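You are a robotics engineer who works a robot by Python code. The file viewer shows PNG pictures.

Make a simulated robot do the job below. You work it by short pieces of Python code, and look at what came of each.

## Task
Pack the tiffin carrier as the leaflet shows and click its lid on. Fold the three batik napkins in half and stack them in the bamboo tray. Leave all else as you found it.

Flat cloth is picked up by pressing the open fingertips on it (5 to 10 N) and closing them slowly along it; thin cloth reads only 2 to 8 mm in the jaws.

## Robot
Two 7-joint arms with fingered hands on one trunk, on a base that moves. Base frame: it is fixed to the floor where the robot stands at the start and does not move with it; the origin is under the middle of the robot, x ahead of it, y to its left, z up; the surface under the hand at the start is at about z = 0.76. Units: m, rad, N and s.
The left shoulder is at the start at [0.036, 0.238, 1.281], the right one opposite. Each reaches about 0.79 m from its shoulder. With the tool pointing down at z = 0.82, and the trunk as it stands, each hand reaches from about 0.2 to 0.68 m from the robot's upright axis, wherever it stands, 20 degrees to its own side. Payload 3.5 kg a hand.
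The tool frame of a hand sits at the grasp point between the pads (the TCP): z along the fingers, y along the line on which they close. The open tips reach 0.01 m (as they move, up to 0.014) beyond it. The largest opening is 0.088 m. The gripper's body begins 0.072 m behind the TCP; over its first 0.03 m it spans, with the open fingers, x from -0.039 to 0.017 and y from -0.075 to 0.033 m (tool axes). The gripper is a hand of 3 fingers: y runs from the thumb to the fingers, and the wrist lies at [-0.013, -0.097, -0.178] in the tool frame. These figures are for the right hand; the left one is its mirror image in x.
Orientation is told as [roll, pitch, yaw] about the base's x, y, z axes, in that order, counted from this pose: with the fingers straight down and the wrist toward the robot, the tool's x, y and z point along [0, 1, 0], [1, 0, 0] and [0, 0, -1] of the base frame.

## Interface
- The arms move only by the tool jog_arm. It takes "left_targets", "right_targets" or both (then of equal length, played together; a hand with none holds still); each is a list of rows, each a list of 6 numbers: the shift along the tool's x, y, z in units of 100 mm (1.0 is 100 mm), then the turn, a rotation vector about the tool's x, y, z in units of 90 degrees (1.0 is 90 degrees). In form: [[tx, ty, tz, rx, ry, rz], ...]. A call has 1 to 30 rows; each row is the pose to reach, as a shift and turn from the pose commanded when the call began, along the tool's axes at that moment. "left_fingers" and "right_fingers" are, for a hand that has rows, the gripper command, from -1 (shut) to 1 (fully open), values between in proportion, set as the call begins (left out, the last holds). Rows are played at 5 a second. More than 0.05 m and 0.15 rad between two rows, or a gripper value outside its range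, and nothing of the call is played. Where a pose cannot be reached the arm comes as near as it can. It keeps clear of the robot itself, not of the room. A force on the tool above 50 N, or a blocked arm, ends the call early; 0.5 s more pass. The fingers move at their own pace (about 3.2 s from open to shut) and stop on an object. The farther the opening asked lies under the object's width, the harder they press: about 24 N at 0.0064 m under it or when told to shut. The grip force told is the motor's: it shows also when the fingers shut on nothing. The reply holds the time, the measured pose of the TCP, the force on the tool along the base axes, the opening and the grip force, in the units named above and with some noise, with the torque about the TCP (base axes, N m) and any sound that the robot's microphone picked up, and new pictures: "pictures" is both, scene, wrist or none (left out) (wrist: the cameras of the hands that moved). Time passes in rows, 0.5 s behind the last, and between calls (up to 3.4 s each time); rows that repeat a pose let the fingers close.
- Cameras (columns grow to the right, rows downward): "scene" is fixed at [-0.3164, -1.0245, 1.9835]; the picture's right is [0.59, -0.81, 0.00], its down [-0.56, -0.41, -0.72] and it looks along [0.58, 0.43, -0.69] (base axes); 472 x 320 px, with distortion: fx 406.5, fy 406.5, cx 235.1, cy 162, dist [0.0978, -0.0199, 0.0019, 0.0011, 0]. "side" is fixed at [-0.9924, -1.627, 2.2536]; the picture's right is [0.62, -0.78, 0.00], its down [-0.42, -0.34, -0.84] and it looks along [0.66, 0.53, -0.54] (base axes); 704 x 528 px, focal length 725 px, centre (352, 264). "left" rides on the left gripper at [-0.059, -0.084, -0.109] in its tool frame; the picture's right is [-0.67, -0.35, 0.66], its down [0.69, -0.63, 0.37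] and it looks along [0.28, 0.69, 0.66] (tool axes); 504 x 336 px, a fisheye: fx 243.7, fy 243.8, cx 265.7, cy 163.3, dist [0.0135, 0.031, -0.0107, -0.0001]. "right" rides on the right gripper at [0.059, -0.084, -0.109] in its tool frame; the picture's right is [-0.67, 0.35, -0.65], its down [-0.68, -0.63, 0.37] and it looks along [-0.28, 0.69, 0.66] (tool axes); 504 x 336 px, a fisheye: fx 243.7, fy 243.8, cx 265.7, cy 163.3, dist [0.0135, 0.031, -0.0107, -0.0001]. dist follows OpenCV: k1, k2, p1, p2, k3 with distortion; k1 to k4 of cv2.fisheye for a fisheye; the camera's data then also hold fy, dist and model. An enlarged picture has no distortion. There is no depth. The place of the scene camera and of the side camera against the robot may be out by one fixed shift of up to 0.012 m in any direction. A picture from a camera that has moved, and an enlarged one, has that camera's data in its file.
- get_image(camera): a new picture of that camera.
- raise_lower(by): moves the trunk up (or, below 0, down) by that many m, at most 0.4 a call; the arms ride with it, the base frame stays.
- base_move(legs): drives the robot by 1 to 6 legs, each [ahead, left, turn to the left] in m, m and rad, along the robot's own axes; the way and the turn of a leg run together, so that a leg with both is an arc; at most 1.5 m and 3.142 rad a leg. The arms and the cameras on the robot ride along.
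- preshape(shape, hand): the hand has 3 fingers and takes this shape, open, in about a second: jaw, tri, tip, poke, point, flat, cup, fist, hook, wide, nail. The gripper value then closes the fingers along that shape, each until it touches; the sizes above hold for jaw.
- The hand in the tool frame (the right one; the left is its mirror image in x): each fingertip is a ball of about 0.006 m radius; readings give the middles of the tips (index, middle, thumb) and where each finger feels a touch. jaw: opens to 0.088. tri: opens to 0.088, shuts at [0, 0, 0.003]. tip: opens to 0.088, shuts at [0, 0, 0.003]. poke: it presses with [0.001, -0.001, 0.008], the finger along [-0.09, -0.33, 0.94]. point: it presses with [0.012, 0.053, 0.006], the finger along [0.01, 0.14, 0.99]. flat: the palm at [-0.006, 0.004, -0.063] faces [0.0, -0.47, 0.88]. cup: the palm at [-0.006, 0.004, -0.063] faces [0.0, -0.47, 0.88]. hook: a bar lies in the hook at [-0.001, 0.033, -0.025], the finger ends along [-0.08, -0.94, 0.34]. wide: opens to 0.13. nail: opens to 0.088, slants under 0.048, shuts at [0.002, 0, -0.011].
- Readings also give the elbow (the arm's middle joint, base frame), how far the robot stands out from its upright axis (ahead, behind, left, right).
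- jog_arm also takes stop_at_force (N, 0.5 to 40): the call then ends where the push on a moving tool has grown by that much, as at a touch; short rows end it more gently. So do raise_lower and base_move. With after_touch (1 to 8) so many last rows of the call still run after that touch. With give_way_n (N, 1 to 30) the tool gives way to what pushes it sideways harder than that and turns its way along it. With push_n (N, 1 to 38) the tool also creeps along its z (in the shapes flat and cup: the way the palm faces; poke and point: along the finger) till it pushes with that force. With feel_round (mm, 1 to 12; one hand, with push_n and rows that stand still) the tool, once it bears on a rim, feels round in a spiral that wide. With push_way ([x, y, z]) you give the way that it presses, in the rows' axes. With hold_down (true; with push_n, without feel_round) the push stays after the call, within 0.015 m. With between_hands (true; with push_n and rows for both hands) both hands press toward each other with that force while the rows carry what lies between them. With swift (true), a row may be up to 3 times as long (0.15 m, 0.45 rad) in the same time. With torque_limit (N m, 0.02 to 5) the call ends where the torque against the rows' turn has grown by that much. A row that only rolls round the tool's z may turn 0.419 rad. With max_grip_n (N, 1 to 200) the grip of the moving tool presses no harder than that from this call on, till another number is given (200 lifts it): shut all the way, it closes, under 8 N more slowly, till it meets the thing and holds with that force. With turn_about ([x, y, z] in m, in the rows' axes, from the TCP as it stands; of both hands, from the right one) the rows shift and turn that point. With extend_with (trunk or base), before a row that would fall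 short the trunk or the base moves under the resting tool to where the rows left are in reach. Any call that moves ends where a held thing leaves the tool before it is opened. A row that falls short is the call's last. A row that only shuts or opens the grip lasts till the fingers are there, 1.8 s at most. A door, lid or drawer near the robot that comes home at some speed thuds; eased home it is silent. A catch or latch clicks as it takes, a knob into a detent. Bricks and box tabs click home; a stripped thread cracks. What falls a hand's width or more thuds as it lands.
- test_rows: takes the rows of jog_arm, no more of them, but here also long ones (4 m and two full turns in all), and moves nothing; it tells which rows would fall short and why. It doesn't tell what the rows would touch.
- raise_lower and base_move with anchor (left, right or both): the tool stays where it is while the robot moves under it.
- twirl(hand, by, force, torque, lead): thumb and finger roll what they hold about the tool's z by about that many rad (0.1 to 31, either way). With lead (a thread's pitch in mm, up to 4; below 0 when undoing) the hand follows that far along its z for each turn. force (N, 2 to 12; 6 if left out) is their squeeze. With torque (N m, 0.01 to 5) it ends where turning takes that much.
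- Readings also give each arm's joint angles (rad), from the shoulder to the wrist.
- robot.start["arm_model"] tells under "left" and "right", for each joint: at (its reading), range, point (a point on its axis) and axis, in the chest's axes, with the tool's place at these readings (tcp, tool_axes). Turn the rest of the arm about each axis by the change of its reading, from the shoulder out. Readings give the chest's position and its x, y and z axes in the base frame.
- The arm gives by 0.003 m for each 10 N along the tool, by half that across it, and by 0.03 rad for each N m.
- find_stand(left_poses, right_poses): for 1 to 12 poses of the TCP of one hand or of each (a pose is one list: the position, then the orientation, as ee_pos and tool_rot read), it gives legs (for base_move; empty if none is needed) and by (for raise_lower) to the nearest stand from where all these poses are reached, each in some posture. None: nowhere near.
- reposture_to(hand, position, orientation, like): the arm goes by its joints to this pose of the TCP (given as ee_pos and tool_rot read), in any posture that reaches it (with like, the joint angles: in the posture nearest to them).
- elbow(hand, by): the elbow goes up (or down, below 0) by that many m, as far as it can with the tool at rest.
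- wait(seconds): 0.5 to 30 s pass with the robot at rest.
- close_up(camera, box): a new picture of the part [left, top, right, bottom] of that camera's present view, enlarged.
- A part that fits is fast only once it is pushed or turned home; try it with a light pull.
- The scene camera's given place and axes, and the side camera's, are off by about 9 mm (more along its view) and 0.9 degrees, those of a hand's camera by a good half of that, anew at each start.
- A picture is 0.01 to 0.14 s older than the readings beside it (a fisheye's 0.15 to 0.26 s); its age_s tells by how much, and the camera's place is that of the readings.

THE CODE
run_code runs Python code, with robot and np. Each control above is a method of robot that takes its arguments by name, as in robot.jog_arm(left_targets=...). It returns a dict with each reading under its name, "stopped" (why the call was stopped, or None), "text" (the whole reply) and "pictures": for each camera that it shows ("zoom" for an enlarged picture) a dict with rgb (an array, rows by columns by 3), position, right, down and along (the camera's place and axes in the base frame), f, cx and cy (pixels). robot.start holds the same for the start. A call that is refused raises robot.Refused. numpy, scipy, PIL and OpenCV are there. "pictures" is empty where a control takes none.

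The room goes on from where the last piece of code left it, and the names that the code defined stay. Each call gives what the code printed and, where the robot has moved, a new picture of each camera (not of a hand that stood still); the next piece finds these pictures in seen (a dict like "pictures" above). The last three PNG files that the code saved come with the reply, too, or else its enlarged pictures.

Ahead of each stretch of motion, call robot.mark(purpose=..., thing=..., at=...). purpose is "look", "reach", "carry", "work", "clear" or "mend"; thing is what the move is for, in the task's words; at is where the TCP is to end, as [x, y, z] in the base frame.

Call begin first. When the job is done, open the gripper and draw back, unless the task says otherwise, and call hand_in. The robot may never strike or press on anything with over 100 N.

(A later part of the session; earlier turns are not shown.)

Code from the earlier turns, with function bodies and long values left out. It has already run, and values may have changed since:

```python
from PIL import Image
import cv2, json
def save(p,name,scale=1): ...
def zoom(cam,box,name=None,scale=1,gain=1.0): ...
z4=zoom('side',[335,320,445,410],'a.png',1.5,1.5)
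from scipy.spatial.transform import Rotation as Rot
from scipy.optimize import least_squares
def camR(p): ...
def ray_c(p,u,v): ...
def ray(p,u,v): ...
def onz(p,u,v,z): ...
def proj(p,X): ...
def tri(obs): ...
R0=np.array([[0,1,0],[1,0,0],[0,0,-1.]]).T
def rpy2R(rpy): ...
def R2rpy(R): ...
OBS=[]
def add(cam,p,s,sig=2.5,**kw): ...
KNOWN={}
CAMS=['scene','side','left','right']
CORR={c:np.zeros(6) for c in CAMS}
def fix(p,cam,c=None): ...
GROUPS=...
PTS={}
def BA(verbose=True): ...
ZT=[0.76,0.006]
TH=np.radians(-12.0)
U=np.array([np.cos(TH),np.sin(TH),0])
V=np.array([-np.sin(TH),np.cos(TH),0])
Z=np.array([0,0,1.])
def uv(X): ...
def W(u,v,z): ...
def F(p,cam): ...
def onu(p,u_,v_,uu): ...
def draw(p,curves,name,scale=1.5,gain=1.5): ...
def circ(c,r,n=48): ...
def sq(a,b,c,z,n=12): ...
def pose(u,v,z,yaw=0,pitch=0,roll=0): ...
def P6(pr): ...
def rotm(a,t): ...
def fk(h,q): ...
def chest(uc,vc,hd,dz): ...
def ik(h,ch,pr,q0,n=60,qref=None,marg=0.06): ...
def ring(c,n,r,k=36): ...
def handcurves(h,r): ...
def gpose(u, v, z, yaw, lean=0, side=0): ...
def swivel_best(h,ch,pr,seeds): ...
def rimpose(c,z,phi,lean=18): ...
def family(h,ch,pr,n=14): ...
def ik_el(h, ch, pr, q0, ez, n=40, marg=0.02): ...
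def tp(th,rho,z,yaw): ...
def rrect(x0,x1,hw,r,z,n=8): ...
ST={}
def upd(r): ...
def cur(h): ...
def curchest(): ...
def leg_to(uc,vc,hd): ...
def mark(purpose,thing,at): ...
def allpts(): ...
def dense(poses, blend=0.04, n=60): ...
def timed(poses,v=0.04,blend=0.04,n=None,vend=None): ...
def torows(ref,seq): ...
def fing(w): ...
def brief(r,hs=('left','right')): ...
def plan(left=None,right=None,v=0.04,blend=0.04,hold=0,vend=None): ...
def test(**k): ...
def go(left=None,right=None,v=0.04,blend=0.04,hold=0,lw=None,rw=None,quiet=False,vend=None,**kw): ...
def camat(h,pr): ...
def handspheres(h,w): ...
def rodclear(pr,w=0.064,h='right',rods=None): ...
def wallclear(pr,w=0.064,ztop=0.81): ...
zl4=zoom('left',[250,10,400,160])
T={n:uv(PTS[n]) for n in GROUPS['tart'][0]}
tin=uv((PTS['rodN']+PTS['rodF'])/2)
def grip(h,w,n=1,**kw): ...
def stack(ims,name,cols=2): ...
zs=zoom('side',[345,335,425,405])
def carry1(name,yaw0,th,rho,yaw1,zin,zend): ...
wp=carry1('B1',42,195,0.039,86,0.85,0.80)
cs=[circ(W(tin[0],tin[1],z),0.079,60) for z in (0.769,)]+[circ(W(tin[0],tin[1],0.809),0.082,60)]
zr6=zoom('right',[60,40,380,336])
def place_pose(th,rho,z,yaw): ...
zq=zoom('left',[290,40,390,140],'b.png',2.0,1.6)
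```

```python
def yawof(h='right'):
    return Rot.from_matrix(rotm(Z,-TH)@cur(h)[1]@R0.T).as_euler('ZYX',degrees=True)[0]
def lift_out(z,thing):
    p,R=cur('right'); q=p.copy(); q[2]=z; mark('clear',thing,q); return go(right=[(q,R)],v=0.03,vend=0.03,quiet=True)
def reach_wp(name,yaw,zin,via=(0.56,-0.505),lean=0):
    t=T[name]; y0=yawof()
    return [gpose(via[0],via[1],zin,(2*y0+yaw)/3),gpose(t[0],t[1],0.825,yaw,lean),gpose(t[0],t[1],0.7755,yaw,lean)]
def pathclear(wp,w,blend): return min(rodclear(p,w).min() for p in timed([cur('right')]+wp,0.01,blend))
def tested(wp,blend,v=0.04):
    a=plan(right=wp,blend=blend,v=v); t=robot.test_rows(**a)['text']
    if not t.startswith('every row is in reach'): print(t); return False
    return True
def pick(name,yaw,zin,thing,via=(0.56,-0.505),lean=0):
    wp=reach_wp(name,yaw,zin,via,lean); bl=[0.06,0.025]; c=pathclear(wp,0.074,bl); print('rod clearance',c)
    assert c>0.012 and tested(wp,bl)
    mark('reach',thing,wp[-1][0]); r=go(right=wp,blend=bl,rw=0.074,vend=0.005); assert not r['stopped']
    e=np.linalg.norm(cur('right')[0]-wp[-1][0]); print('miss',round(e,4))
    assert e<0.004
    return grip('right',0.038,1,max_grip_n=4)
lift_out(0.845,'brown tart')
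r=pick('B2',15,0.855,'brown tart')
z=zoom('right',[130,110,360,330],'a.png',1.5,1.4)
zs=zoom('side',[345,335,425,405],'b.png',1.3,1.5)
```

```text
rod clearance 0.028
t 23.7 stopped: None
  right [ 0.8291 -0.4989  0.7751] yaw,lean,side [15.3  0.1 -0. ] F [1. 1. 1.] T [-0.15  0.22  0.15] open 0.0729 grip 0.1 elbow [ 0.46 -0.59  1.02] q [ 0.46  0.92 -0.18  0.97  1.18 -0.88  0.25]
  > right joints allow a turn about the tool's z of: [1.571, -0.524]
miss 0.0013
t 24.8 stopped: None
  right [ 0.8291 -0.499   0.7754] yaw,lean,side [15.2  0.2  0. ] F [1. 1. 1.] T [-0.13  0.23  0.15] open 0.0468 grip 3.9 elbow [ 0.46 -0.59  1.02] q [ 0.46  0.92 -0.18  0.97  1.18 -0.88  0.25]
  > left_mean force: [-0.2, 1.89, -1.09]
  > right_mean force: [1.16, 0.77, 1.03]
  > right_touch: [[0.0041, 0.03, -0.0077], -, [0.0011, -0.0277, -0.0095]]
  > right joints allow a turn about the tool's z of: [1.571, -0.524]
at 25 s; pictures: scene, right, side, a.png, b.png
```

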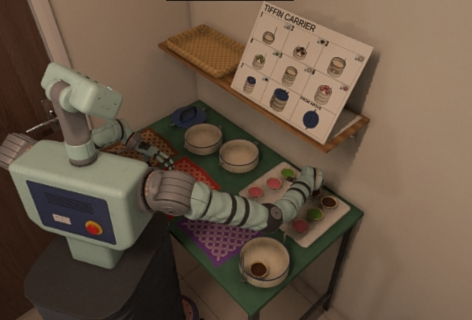

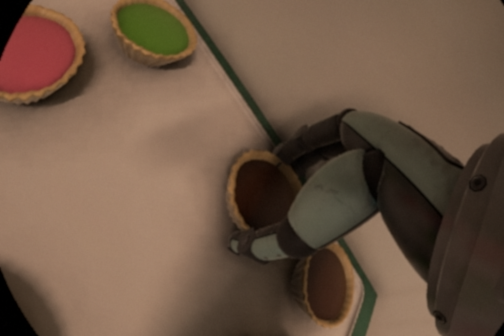

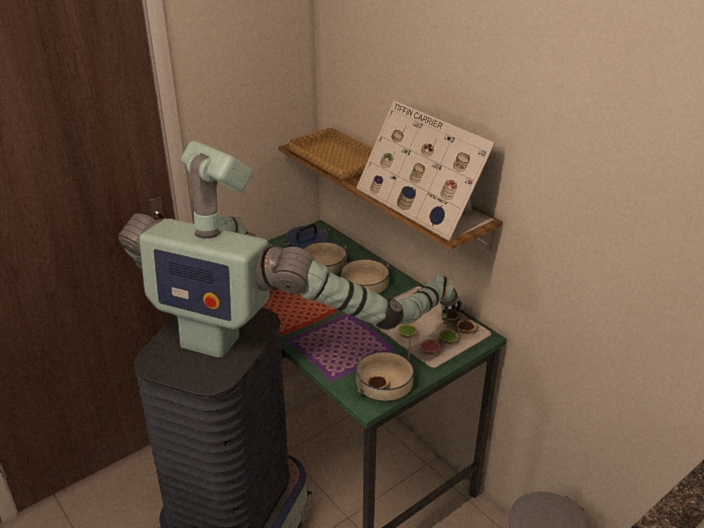

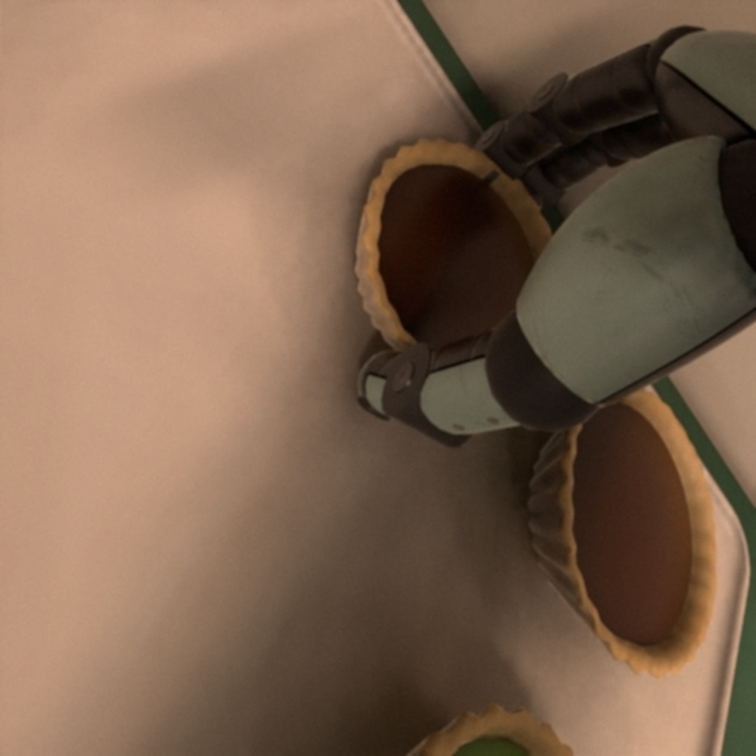

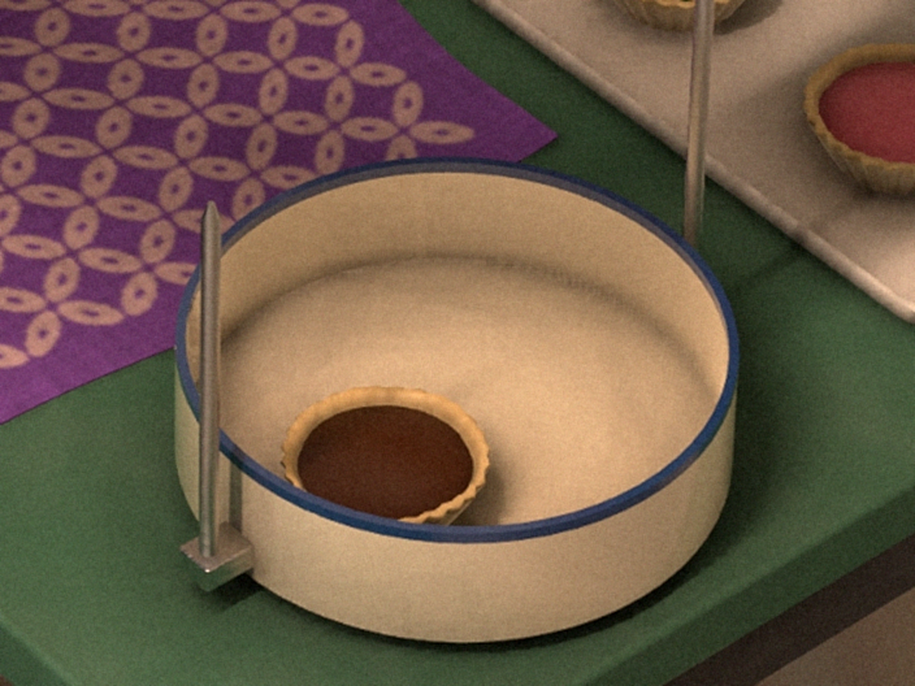

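```python
def put(th,rho,yaw1,zin,zend,thing,via=(0.56,-0.505),release=True):
    p,R=cur('right'); y0=yawof(); q=p.copy(); q[2]=0.83
    wp=[(q,R),gpose(via[0],via[1],zin+0.005,(y0+2*yaw1)/3),place_pose(th,rho,zin,yaw1),place_pose(th,rho,zend,yaw1)]
    bl=[0.03,0.06,0.02]; c=pathclear(wp,0.06,bl); print('rod clearance',c)
    assert c>0.012 and tested(wp,bl,0.038)
    mark('carry',thing,wp[-1][0]); r=go(right=wp,blend=bl,v=0.038,vend=0.004); assert not r['stopped']
    e=cur('right')[0]-wp[-1][0]; print('miss',uv(e))
    if release:
        assert np.linalg.norm(e)<0.004 and r['right_opening']>0.03
        mark('clear',thing,wp[-2][0]); r=grip('right',0.065,1)
    return r
r=put(315,0.040,63,0.85,0.7805,'brown tart',via=(0.55,-0.50))
z=zoom('right',[100,60,400,336],'a.png',1.8,1.4)
```

```text
rod clearance 0.021
t 29.2 stopped: None
  right [ 0.4881 -0.6187  0.7813] yaw,lean,side [62.7 -0.2  0.2] F [0.3 0.3 3. ] T [-0.21  0.09  0.01] open 0.041 grip 3.9 elbow [ 0.19 -0.74  1.08] q [-0.8   0.9   0.42  1.82  2.01 -1.01 -0.94]
  > right_touch: [[0.0048, 0.0232, -0.0028], -, [0.0005, -0.0243, -0.0078]]
  > right joints allow a turn about the tool's z of: [4.887, -3.665]
miss [-0.0009  0.0008  0.0008]
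t 30.5 stopped: None
  right [ 0.4884 -0.6188  0.7811] yaw,lean,side [62.7 -0.2  0.2] F [0.2 0.  2.7] T [-0.18  0.09  0.  ] open 0.0615 grip 0.1 elbow [ 0.19 -0.74  1.08] q [-0.79  0.9   0.42  1.82  2.01 -1.01 -0.94]
  > left_mean force: [-0.93, 1.55, -0.64]
  > right_mean force: [0.01, 0.26, 2.72]
  > right joints allow a turn about the tool's z of: [4.887, -3.665]
at 31 s; pictures: scene, right, side, a.png
```

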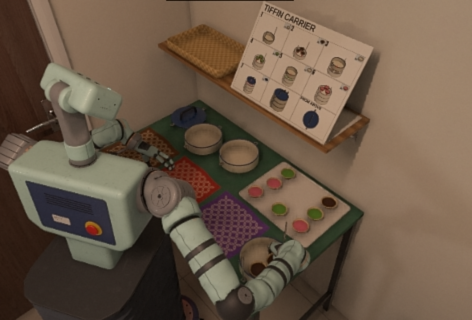

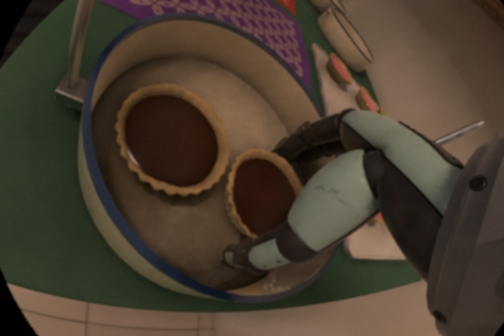

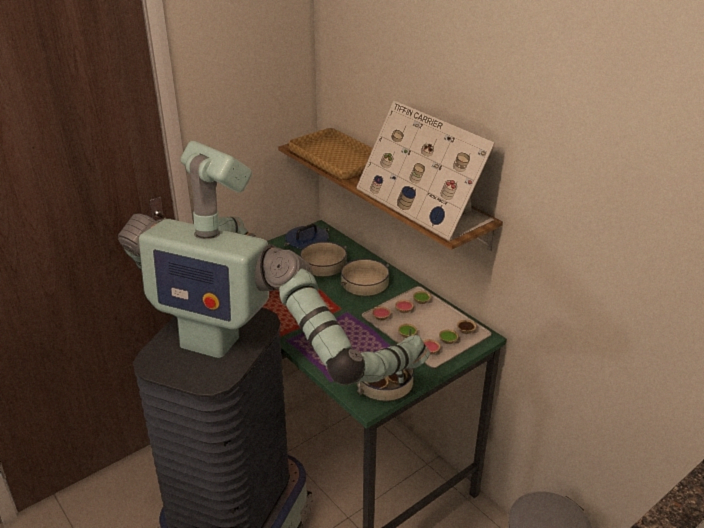

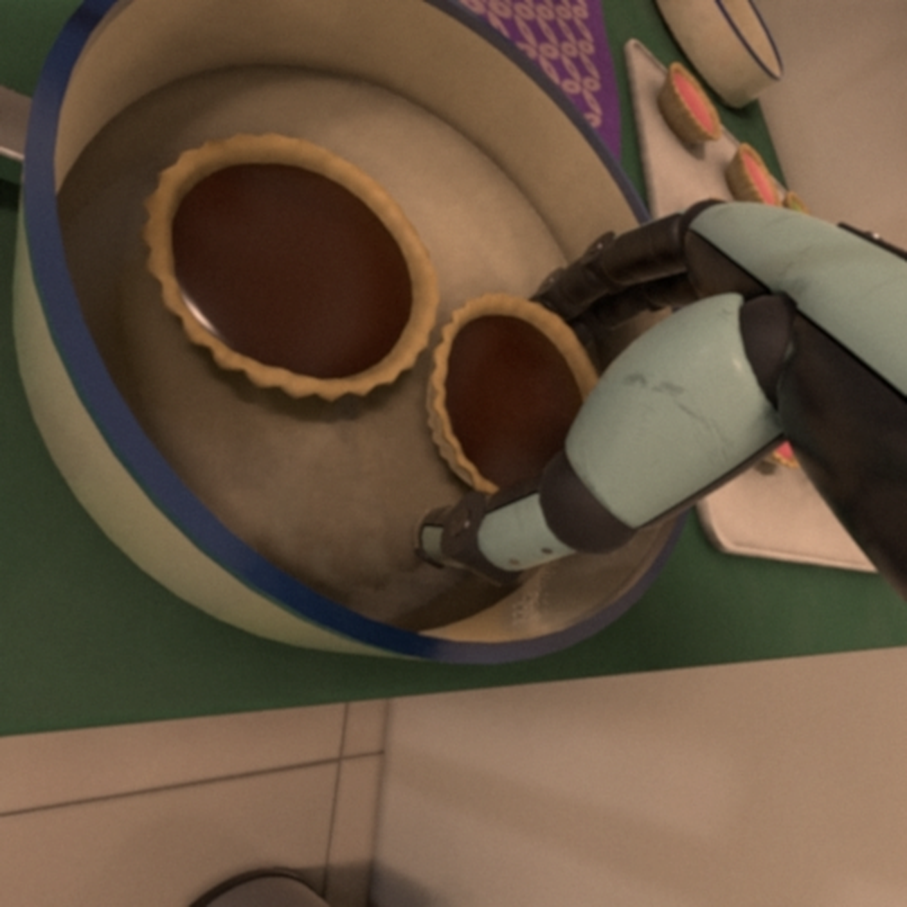

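```python
def ortho(p,u0,u1,v0,v1,z,res=0.0004,gain=1.5,marks=(),grid=0.02):
    # picture: up = +u, left = +v
    us=np.arange(u1,u0,-res); vs=np.arange(v1,v0,-res); UU,VV=np.meshgrid(us,vs,indexing='ij')
    X=UU.reshape(-1,1)*U+VV.reshape(-1,1)*V+z*Z; q=proj(p,X)-0.5
    behind=((X-p['position'])@np.array(p['along'])<=0)&(p.get('model')!='fisheye'); q[behind]=-10
    im=cv2.remap(np.clip(p['rgb']*float(gain),0,255).astype(np.uint8),q[:,0].reshape(UU.shape).astype(np.float32),q[:,1].reshape(UU.shape).astype(np.float32),cv2.INTER_CUBIC)
    if grid:
        for a in np.arange(np.ceil(u0/grid)*grid,u1,grid):
            y=int(round((u1-a)/res)); cv2.line(im,(0,y),(8,y),(255,255,0),1); cv2.putText(im,'%.2f'%a,(10,y+4),0,0.4,(255,255,0),1)
        for a in np.arange(np.ceil(v0/grid)*grid,v1,grid):
            x=int(round((v1-a)/res)); cv2.line(im,(x,0),(x,8),(255,255,0),1); cv2.putText(im,'%.2f'%a,(x-18,22),0,0.4,(255,255,0),1)
    for (a,b,rr) in marks: cv2.circle(im,(int((v1-b)/res*16),int((u1-a)/res*16)),int(rr/res*16),(0,255,255),1,cv2.LINE_AA,4)
    return im
def tips(h): p,R=cur(h); return uv(p+np.array(ST[h+'_fingertips'])@R.T)
mk=[(t[0],t[1],0.006) for t in tips('right')]+[(*uv(cur('right')[0])[:2],0.029),(tin[0],tin[1],0.079)]
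Image.fromarray(ortho(F(z,'right'),0.37,0.55,-0.68,-0.50,0.790,0.0002,marks=mk)).save('a.png')
print(tips('right'))
```

```text
[[ 0.5012 -0.5831  0.7781]
 [ 0.5135 -0.5885  0.7788]
 [ 0.4711 -0.6537  0.7794]]
at 31 s; pictures: a.png
```

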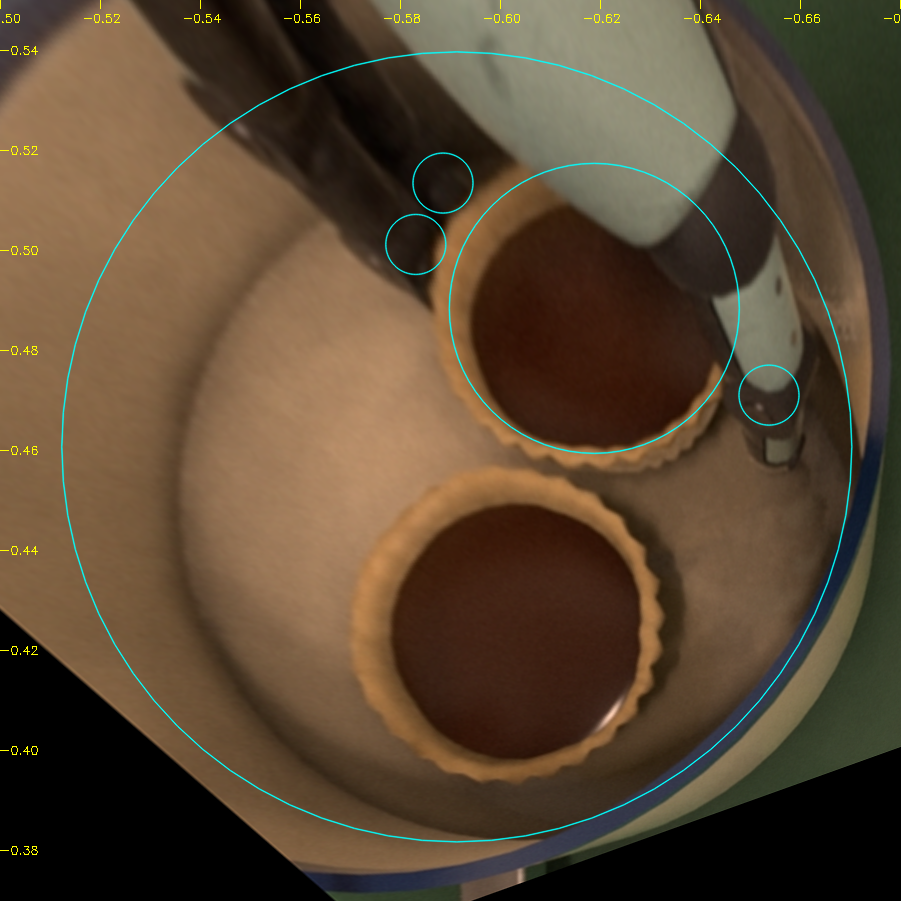

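```python
def lift_out(z,thing,dy=0.0,rw=None):
    p,R=cur('right'); q=p+R[:,1]*dy; q1=q+[0,0,0.004]; q2=q.copy(); q2[2]=z; mark('clear',thing,q2)
    return go(right=([(q1,R)] if dy else [])+[(q2,R)],v=0.03,vend=0.03,quiet=True,rw=rw,blend=0.003)
def reach_wp(name,yaw,zin,via=(0.56,-0.505),lean=0):
    t=T[name].copy(); y0=yawof(); t[:2]+=0.002*np.array([-np.sin(np.radians(yaw)),np.cos(np.radians(yaw))])
    return [gpose(via[0],via[1],zin,(2*y0+yaw)/3),gpose(t[0],t[1],0.825,yaw,lean),gpose(t[0],t[1],0.7757,yaw,lean)]
lift_out(0.845,'brown tart',0.0015,0.069)
r=pick('B3',-22,0.855,'brown tart',via=(0.53,-0.50))
z=zoom('right',[130,110,360,330],'a.png',1.5,1.4)
zs=zoom('side',[345,335,425,405],'b.png',1.3,1.5)
```

```text
rod clearance 0.025
t 35.7 stopped: None
  right [ 0.8287 -0.5726  0.7773] yaw,lean,side [-21.5   0.2  -0.1] F [0.  0.9 1.2] T [-0.15  0.15 -0.02] open 0.0762 grip 0.1 elbow [ 0.45 -0.59  1.01] q [ 0.41  0.88 -0.03  1.    0.72 -1.11  1.06]
  > right joints allow a turn about the tool's z of: [0.873, -1.047]
miss 0.0022
t 37.2 stopped: None
  right [ 0.8286 -0.5727  0.7771] yaw,lean,side [-21.5   0.2  -0.1] F [0.1 1.1 1.3] T [-0.19  0.16 -0.03] open 0.0449 grip 4.6 elbow [ 0.45 -0.59  1.01] q [ 0.41  0.87 -0.03  1.    0.72 -1.11  1.06]
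  > left_mean force: [-0.85, 1.78, -0.22]
  > right_mean force: [0.26, 0.99, 1.31]
  > right_touch: [[0.0035, 0.0263, -0.0048], [-0.009, 0.0229, 0.0009], [-0.0014, -0.0292, -0.0091]]
  > right joints allow a turn about the tool's z of: [0.873, -1.047]
at 37 s; pictures: scene, right, side, a.png, b.png
```

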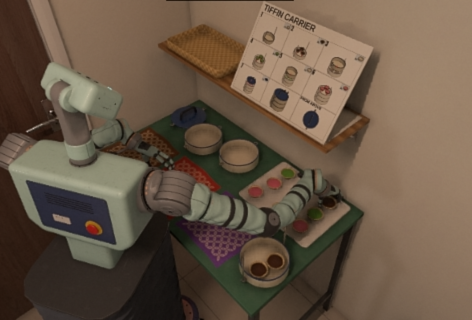

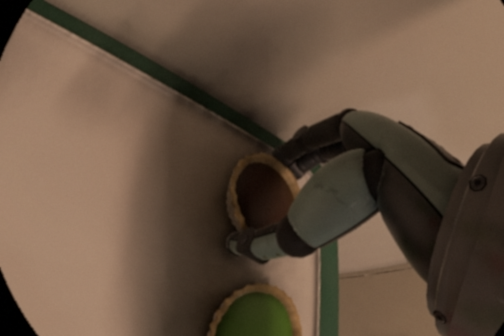

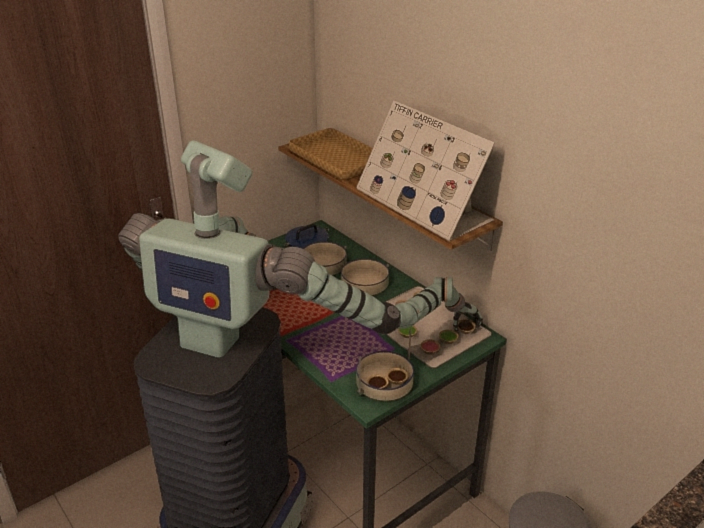

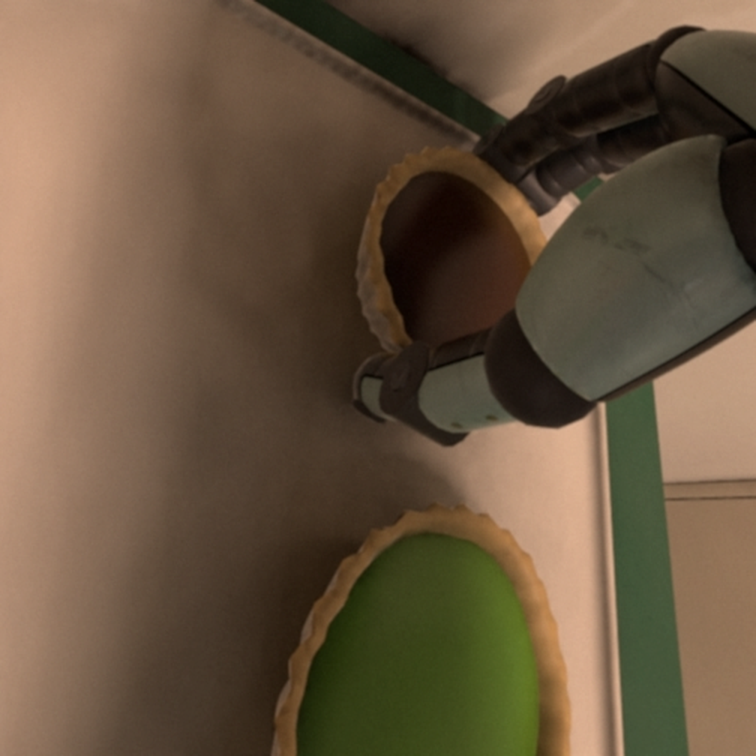

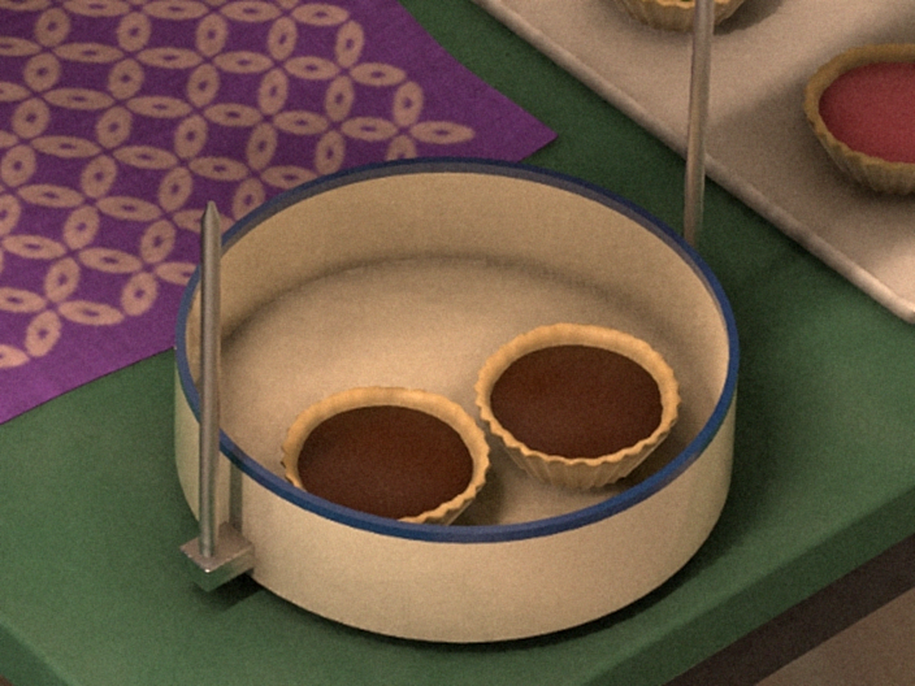

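```python
def put(th,rho,yaw1,zin,zend,thing,via=(0.56,-0.505),release=True,zup=0.83):
    p,R=cur('right'); y0=yawof(); q=p.copy(); q[2]=zup
    wp=[(q,R),gpose(via[0],via[1],zin+0.005,(y0+2*yaw1)/3),place_pose(th,rho,zin,yaw1),place_pose(th,rho,zend,yaw1)]
    bl=[0.03,0.06,0.02]; c=pathclear(wp,0.06,bl); print('rod clearance',c)
    assert c>0.012 and tested(wp,bl,0.038)
    mark('carry',thing,wp[-1][0]); r=go(right=wp,blend=bl,v=0.038,vend=0.004); assert not r['stopped']
    e=cur('right')[0]-wp[-1][0]; print('miss',uv(e))
    if release:
        assert np.linalg.norm(e)<0.004 and r['right_opening']>0.03
        mark('clear',thing,wp[-2][0]); r=grip('right',0.068,1)
    return r
r=put(75,0.041,-23,0.845,0.782,'brown tart',via=(0.58,-0.51))
z=zoom('right',[100,60,400,336],'a.png',1.8,1.4)
zq=zoom('left',[270,20,400,150],'b.png',1.8,1.6)
```

```text
rod clearance 0.021
t 41.6 stopped: None
  right [ 0.4709 -0.5494  0.7812] yaw,lean,side [-23.4   0.1   0.2] F [0.5 0.7 0. ] T [-0.06  0.2   0.11] open 0.0384 grip 2.2 elbow [ 0.19 -0.73  1.04] q [-0.71  0.85 -0.02  2.36  0.39 -1.48  1.92]
  > right_touch: [[0.0042, 0.0225, -0.0029], [-0.0081, 0.0189, 0.0003], [-0.0003, -0.0239, -0.0068]]
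  > right joints allow a turn about the tool's z of: [1.571, -5.061]
miss [-0.0004  0.0023 -0.0008]
t 43.0 stopped: None
  right [ 0.471  -0.5494  0.7814] yaw,lean,side [-23.4   0.1   0.2] F [0.2 0.6 0.2] T [-0.07  0.15  0.11] open 0.0678 grip 0.1 elbow [ 0.19 -0.73  1.04] q [-0.71  0.85 -0.02  2.36  0.39 -1.48  1.92]
  > left_mean force: [-0.86, 1.55, -0.36]
  > right_mean force: [0.51, 0.63, 0.07]
  > right joints allow a turn about the tool's z of: [1.571, -5.061]
at 43 s; pictures: scene, right, side, a.png, b.png
```

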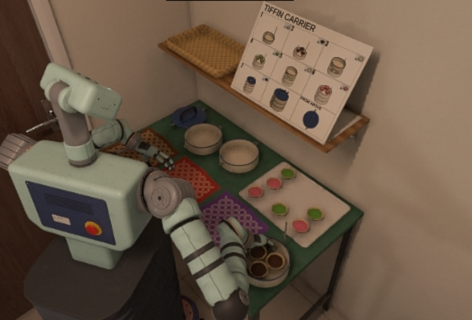

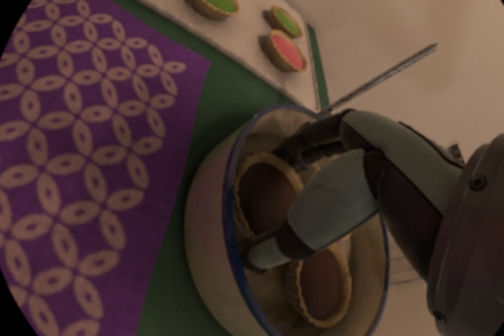

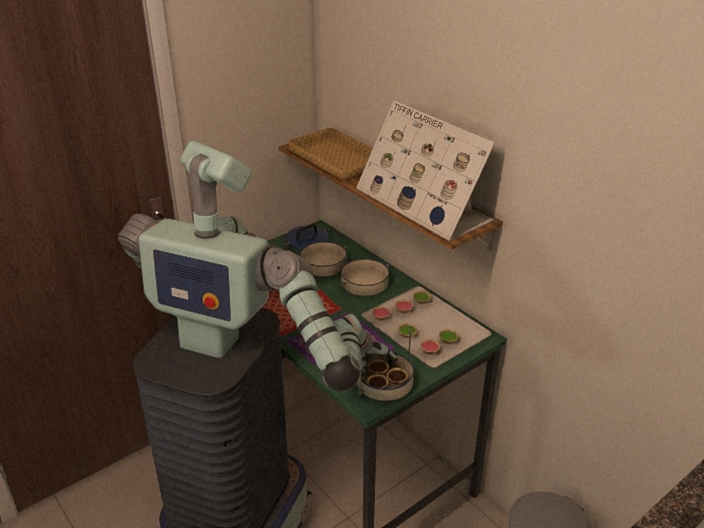

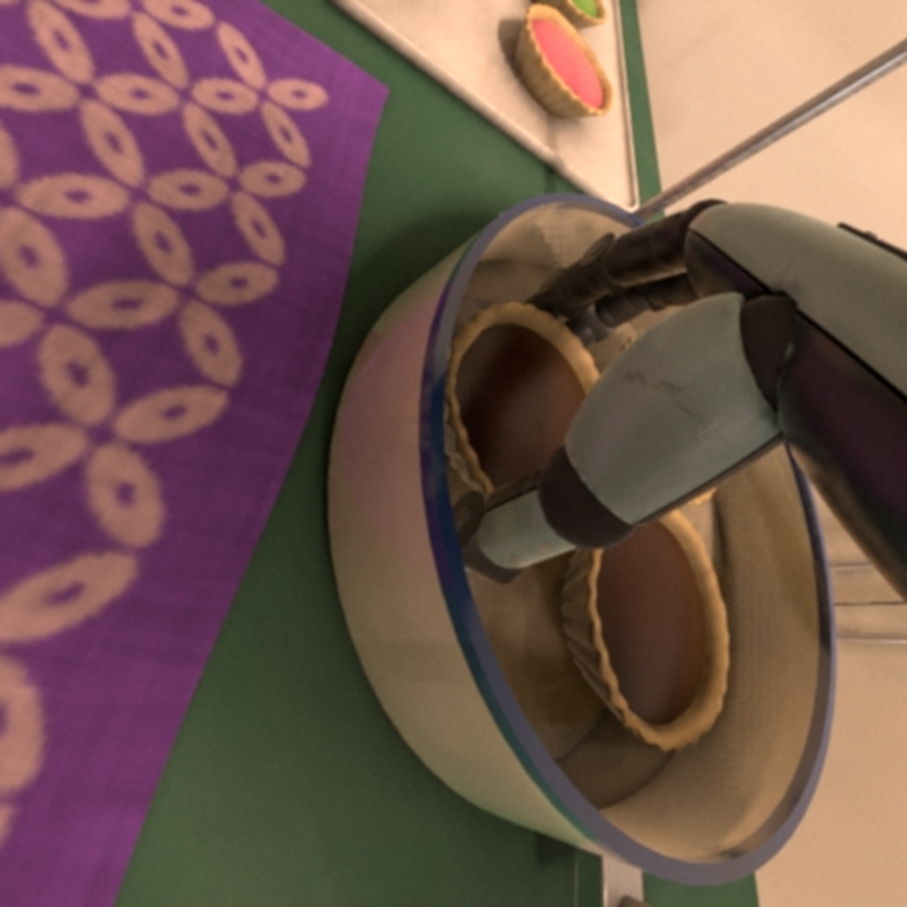

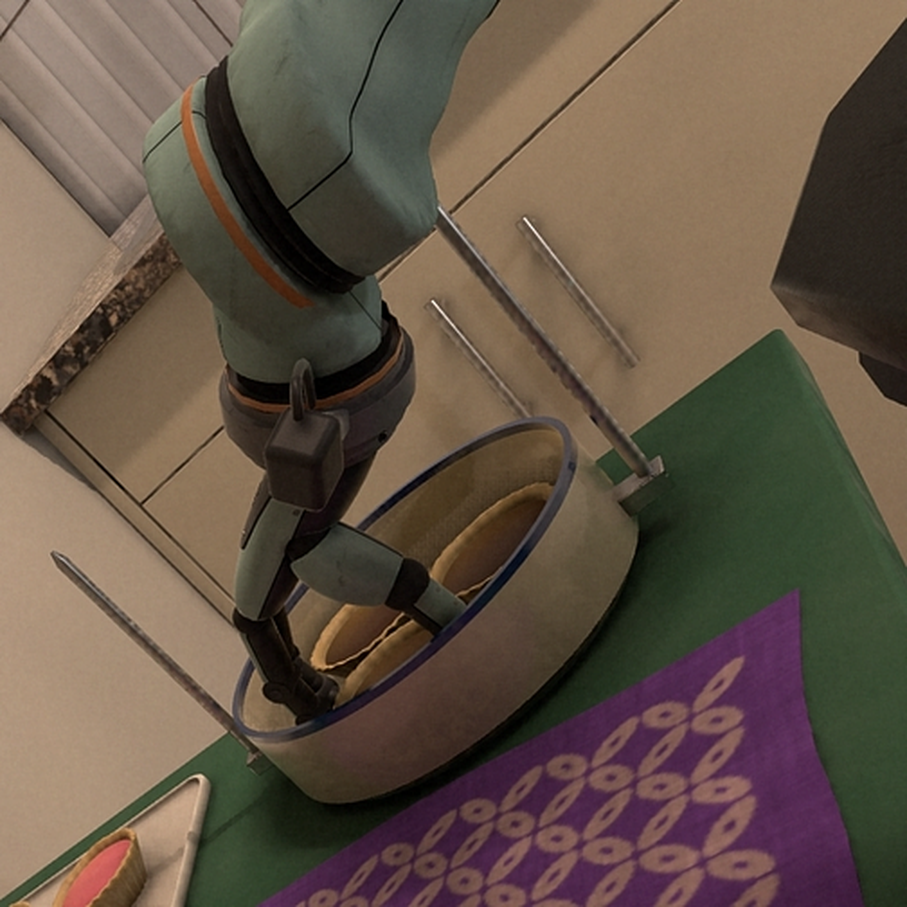

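```python
def tierframe(n,f):
    a,b=uv(PTS[n]),uv(PTS[f]); return (a+b)/2,np.degrees(np.arctan2(b[1]-a[1],b[0]-a[0]))
tA,aA=tierframe('eAn','eAf'); tB,aB=tierframe('eBn','eBf'); _,aR=tierframe('rodN','rodF'); print(tA,aA,tB,aB,tin,aR)
PHI=70; LEAN=15
lift_out(0.84,'brown tart')
wp=[gpose(0.56,-0.45,0.86,5,3),rimpose(tA,0.86,PHI+aA,LEAN),rimpose(tA,0.83,PHI+aA,LEAN)]
bl=[0.06,0.02]; print(pathclear(wp,0.07,bl)); assert tested(wp,bl)
mark('reach','tier',rimpose(tA,0.789,PHI+aA,LEAN)[0])
r=go(right=wp,blend=bl,rw=0.036)
cs=[circ(W(tA[0],tA[1],0.809),0.082,60),circ(W(tB[0],tB[1],0.809),0.082,60)]
zr7=zoom('right',[90,10,400,320]); draw(F(zr7,'right'),cs+allpts(),'a.png',2.2)
zs=zoom('side',[345,335,425,405],'b.png',1.3,1.5)
```

```text
[ 0.7493 -0.1521  0.7974] -1.7230074348779671 [0.7063 0.0371 0.7974] 0.17886341369154612 [ 0.4607 -0.5913  0.9134] -0.13239001944179554
0.037
t 48.0 stopped: None
  right [ 0.719  -0.2263  0.8297] yaw,lean,side [68.4 14.9  0. ] F [-0.3  0.5  2.2] T [-0.58  0.14  0.03] open 0.0364 grip 0.0 elbow [ 0.49 -0.57  1.05] q [ 0.66  1.   -0.75  1.42  1.71 -0.58 -0.38]
  > right joints allow a turn about the tool's z of: [0.0, -1.396]
at 48 s; pictures: scene, right, side, a.png, b.png
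```

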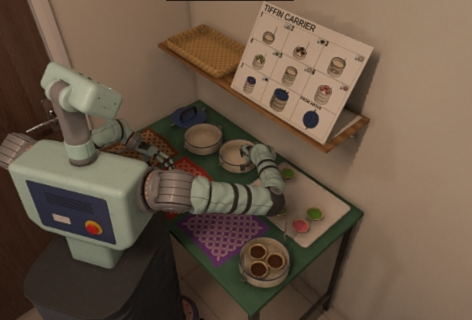

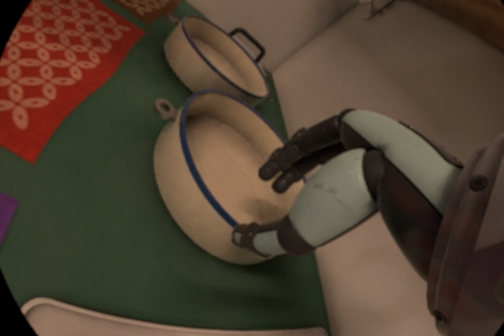

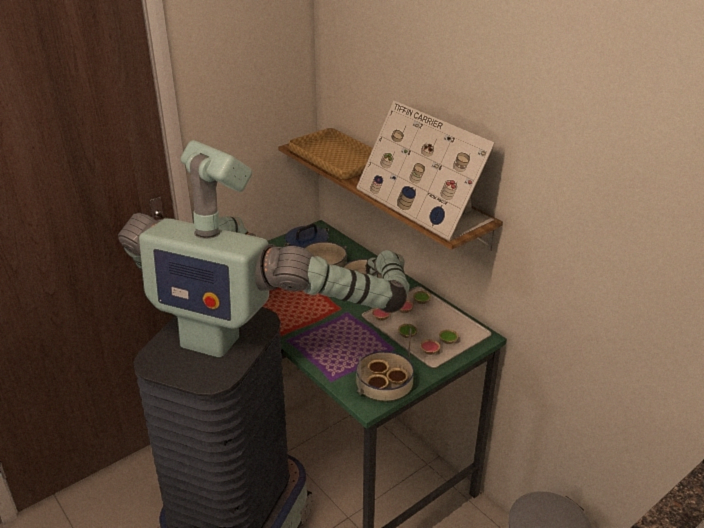

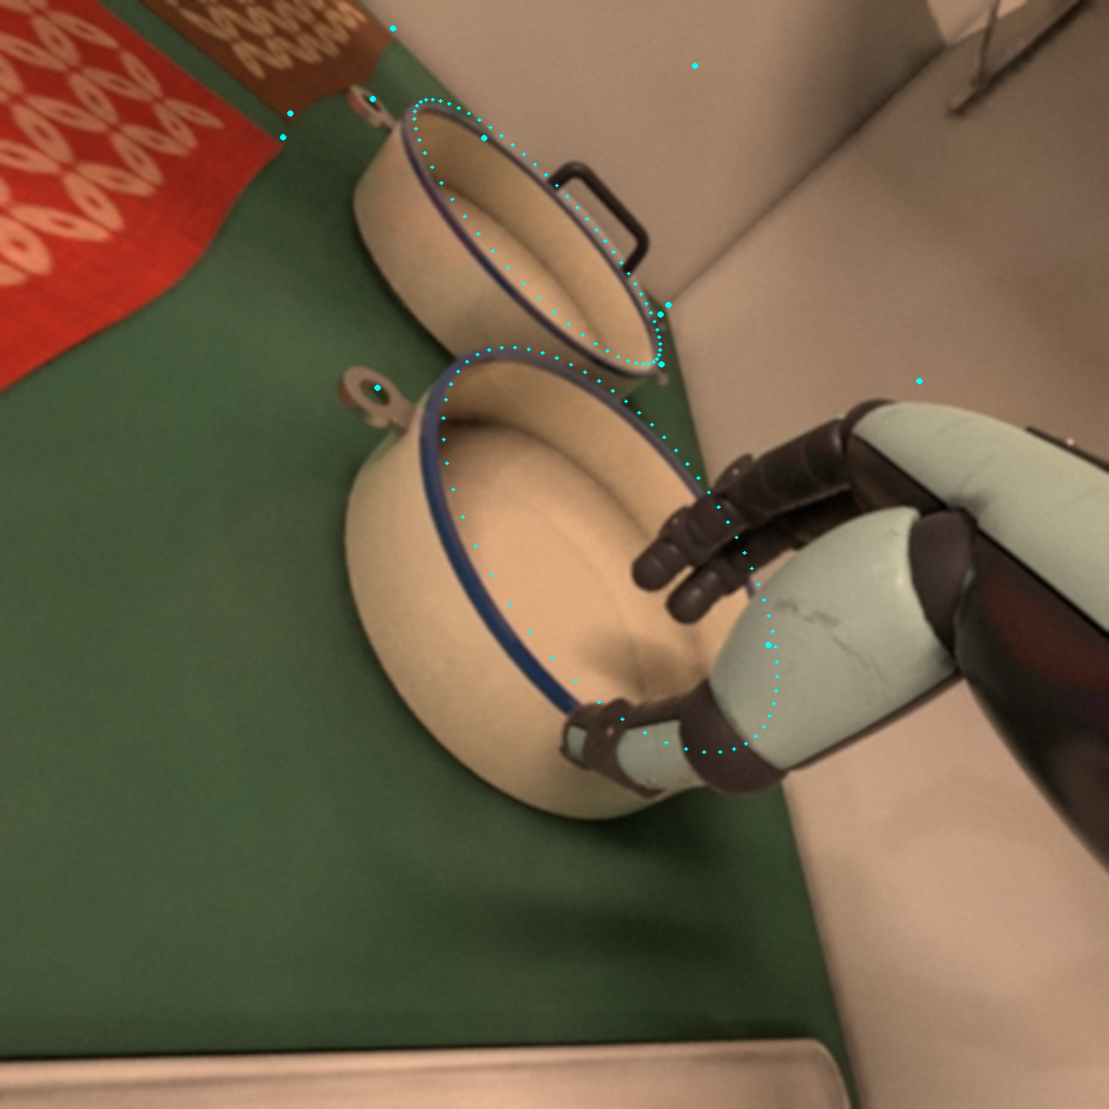

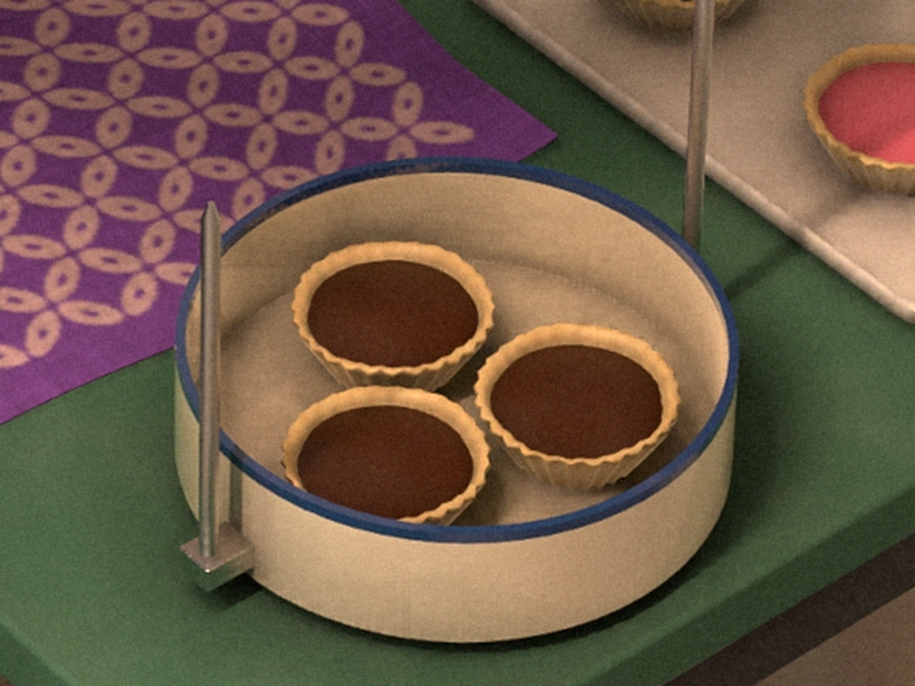

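```python
add('right',zr7,2.2,3,eAn=(372,391),eBn=(368,104),redA=(283,149),brB=(291,122),brA=(391,43),tFL=(667,310))
add('right',zr6,2.0,3,purC=(570,182),purD=(727,70),rodNb=(517,352))
add('side',z4,1.5,rodNb=(259,628)); add('left',zl4,2.0,3,rodNb=(737,537))
PICN={}
def BA(verbose=False):
    names=sorted({o[2] for o in OBS}); gi=list(GROUPS)
    for n in names:
        if n not in PTS:
            oo=[(fix(o[1],o[0]),o[3],o[4]) for o in OBS if o[2]==n]
            PTS[n]=KNOWN[n][0].copy() if n in KNOWN else (tri(oo)[0] if len(oo)>1 else onz(*oo[0],0.8))
    key=lambda o:(o[0],tuple(np.round(np.array(o[1]['position'])/0.003)))
    views=sorted({key(o) for o in OBS if o[0] in('left','right')})
    x0=np.concatenate([CORR[c] for c in CAMS]+[PTS[n] for n in names]+[[np.mean([PTS[n][2] for n in GROUPS[g][0] if n in PTS]) for g in gi]]+[np.zeros(6*len(views))])
    idx={n:24+3*i for i,n in enumerate(names)}; g0=24+3*len(names); v0=g0+len(gi)
    bypic={}
    for k,o in enumerate(OBS): bypic.setdefault(id(o[1]),[]).append(k)
    def res(x,det=False):
        ro=np.zeros((len(OBS),2))
        for ks in bypic.values():
            o=OBS[ks[0]]; ci=CAMS.index(o[0]); c=x[6*ci:6*ci+6]
            if ci>=2: j=views.index(key(o)); c=c+x[v0+6*j:v0+6*j+6]
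            q=fix(o[1],o[0],c)
            u_=proj(q,[x[idx[OBS[k][2]]:idx[OBS[k][2]]+3] for k in ks])
            ro[ks]=(u_-np.array([OBS[k][3:5] for k in ks]))/np.array([OBS[k][5] for k in ks])[:,None]
        if det: return ro
        r=[ro.ravel(),x[v0:]/np.tile([0.002]*3+[0.0008]*3,len(views))]
        for ci,c in enumerate(CAMS):
            s=(0.012,0.008) if ci<2 else (0.007,0.003)
            r+=[x[6*ci:6*ci+3]/s[0],x[6*ci+3:6*ci+6]/s[1]]
        for n,(t,s) in KNOWN.items():
            if n in idx: r.append((x[idx[n]:idx[n]+3]-t)/s)
        for j,g in enumerate(gi):
            r.append(np.array([(x[idx[n]+2]-x[g0+j])/GROUPS[g][1] for n in GROUPS[g][0] if n in idx]))
        r.append([(x[g0]-ZT[0])/ZT[1],(x[g0+1]-x[g0]-0.002)/0.001])
        r.append((x[idx['rodN']:idx['rodN']+2]-x[idx['rodNb']:idx['rodNb']+2])/0.0003)
        return np.concatenate(r)
    s=least_squares(res,x0,loss='soft_l1',f_scale=2,x_scale=0.01,max_nfev=25); x=s.x
    for ci,c in enumerate(CAMS): CORR[c]=x[6*ci:6*ci+6]
    for n in names: PTS[n]=x[idx[n]:idx[n]+3]
    print('cost',s.cost,len(OBS),CORR,dict(zip(gi,np.round(x[g0:v0],4))))
    for j,v_ in enumerate(views): print(v_[0],x[v0+6*j:v0+6*j+6])
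    for o,e in zip(OBS,res(x,True)):
        if np.linalg.norm(e)>2: print('out',o[0],o[2],e)
BA()
tA,aA=tierframe('eAn','eAf'); tB,aB=tierframe('eBn','eBf'); tin,aR=tierframe('rodN','rodF'); print(tA,aA,tB,aB,tin,aR)
T={n:uv(PTS[n]) for n in GROUPS['tart'][0]}; print(T)
cs=[circ(W(tA[0],tA[1],0.809),0.082,60),circ(W(tB[0],tB[1],0.809),0.082,60)]
draw(F(zr7,'right'),cs+allpts(),'a.png',2.2)
```

```text
cost 42.04426878784413 130 {'scene': array([ 0.0081,  0.0003, -0.0121,  0.0053,  0.0153, -0.0174]), 'side': array([0.0117, 0.0087, 0.0033, 0.0007, 0.0042, 0.0069]), 'left': array([ 0.0027,  0.0002,  0.0018, -0.0006,  0.0017, -0.0002]), 'right': array([-0.0009, -0.0061,  0.001 , -0.0017,  0.0028, -0.0016])} {'tab': np.float64(0.7592), 'nap': np.float64(0.7611), 'tart': np.float64(0.7819), 'eye': np.float64(0.7988), 'lid': np.float64(0.7703), 'rod': np.float64(0.9142)}
left [ 0.0013  0.0014  0.0002 -0.0004  0.0003  0.0001]
left [-0.0006 -0.0002  0.0002  0.0003  0.0001 -0.0003]
left [-0.0005 -0.0011 -0.0003  0.0001 -0.0002  0.0002]
right [-0.0006  0.0004  0.0008 -0.0001  0.0003 -0.0001]
right [ 0.0025 -0.0004  0.0003 -0.0004  0.0003  0.0002]
right [ 0.0005 -0.0003  0.0002 -0.0001  0.0002  0.0001]
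right [ 0.      0.0001  0.0001 -0.0001 -0.     -0.0001]
right [-0.0026 -0.0002 -0.0013  0.0005 -0.0006 -0.0003]
out right purD [-0.8569 -2.3683]
[ 0.7486 -0.1527  0.7988] -1.8099442229575788 [0.7058 0.0361 0.7988] 0.1266525463432853 [ 0.461  -0.5907  0.9142] 0.03761007662420437
{'P1': array([ 0.6581, -0.346 ,  0.7818]), 'P2': array([ 0.7443, -0.3655,  0.7818]), 'P3': array([ 0.6633, -0.575 ,  0.7819]), 'G1': array([ 0.8259, -0.3652,  0.7819]), 'G2': array([ 0.6632, -0.4697,  0.7819]), 'G3': array([ 0.745 , -0.5743,  0.7819]), 'B1': array([ 0.745 , -0.4698,  0.7819]), 'B2': array([ 0.8283, -0.4984,  0.7819]), 'B3': array([ 0.8273, -0.5742,  0.7818])}
at 48 s; pictures: a.png
```

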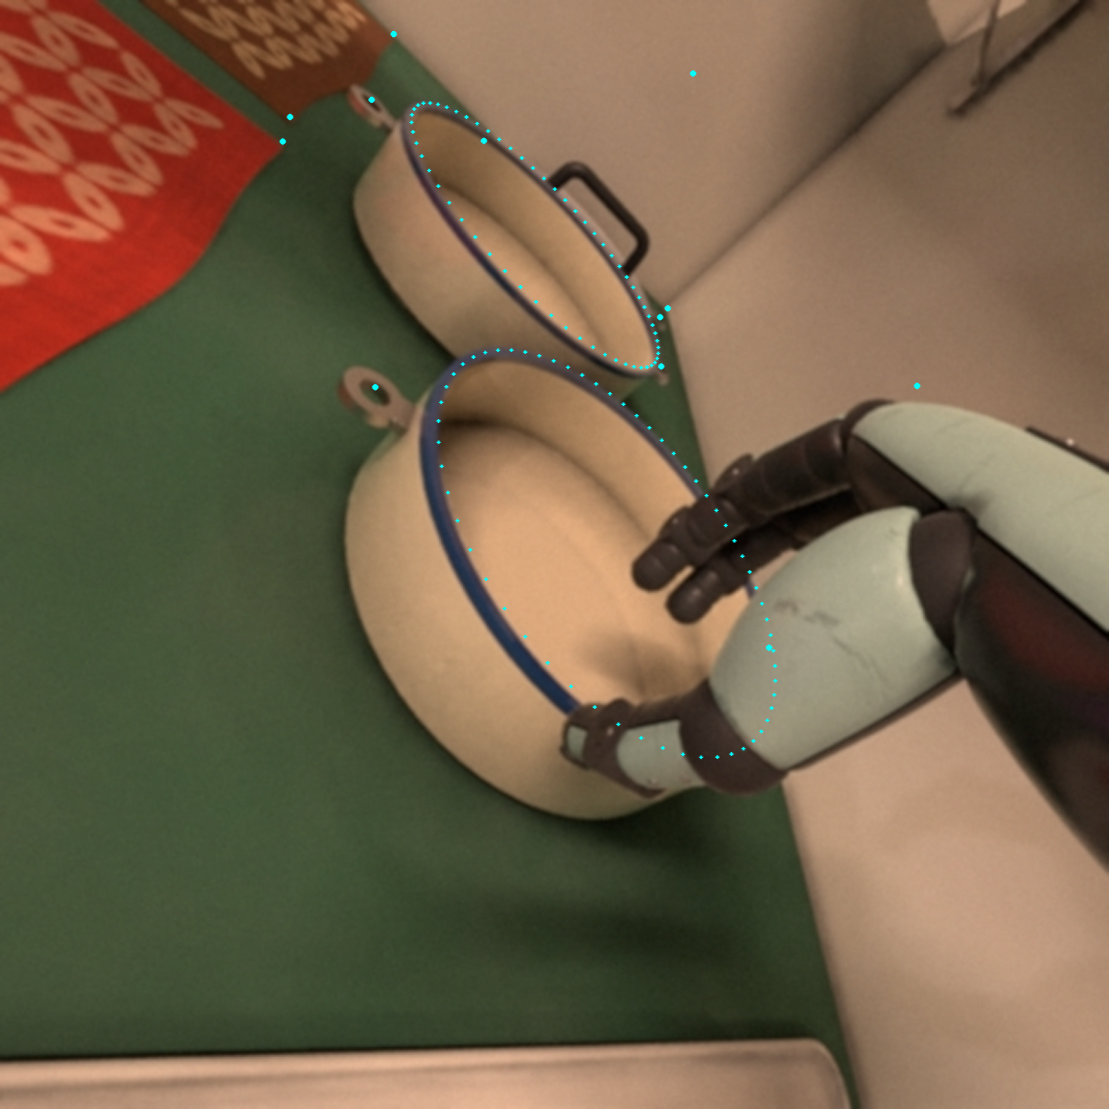

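```python
def rimpose(c,z,phi,lean=15,rad=0.0815):
    a=np.radians(phi); return gpose(c[0]-rad*np.cos(a),c[1]-rad*np.sin(a),z,phi,lean)
r=go(right=[rimpose(tA,0.788,PHI+aA,LEAN,0.082)],v=0.02)
r=grip('right',0,2,max_grip_n=200)
print(r['right_fingertips'])
GA=cur('right')
zg0=zoom('right',[100,40,340,280],'a.png',1.8,1.4)
zs=zoom('left',[165,230,285,336],'b.png',1.8,1.6)
```

```text
t 49.1 stopped: None
  right [ 0.7183 -0.2288  0.7876] yaw,lean,side [68.4 14.9 -0.1] F [ 0.3 -0.1  0.9] T [-0.16 -0.1   0.32] open 0.0364 grip 0.1 elbow [ 0.48 -0.56  1.02] q [ 0.62  0.91 -0.73  1.3   1.76 -0.56 -0.55]
  > right joints allow a turn about the tool's z of: [0.0, -1.222]
t 51.1 stopped: None
  right [ 0.7183 -0.2291  0.7874] yaw,lean,side [68.4 14.9 -0.1] F [-0.   0.1  0.6] T [-0.15 -0.12  0.2 ] open 0.002 grip 23.9 elbow [ 0.48 -0.56  1.02] q [ 0.62  0.91 -0.73  1.3   1.76 -0.56 -0.55]
  > left_mean force: [-1.18, 1.35, -0.83]
  > right_mean force: [0.04, -0.3, 0.97]
  > right_touch: [[0.0054, 0.001, 0.0009], [-0.0071, 0.0008, 0.0008], [0.0013, -0.0017, 0.0016]]
  > right joints allow a turn about the tool's z of: [0.0, -1.222]
[[0.0053, 0.004, 0.0031], [-0.0073, 0.0055, 0.0018], [0.001, -0.0056, 0.0011]]
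at 51 s; pictures: scene, right, side, a.png, b.png
```

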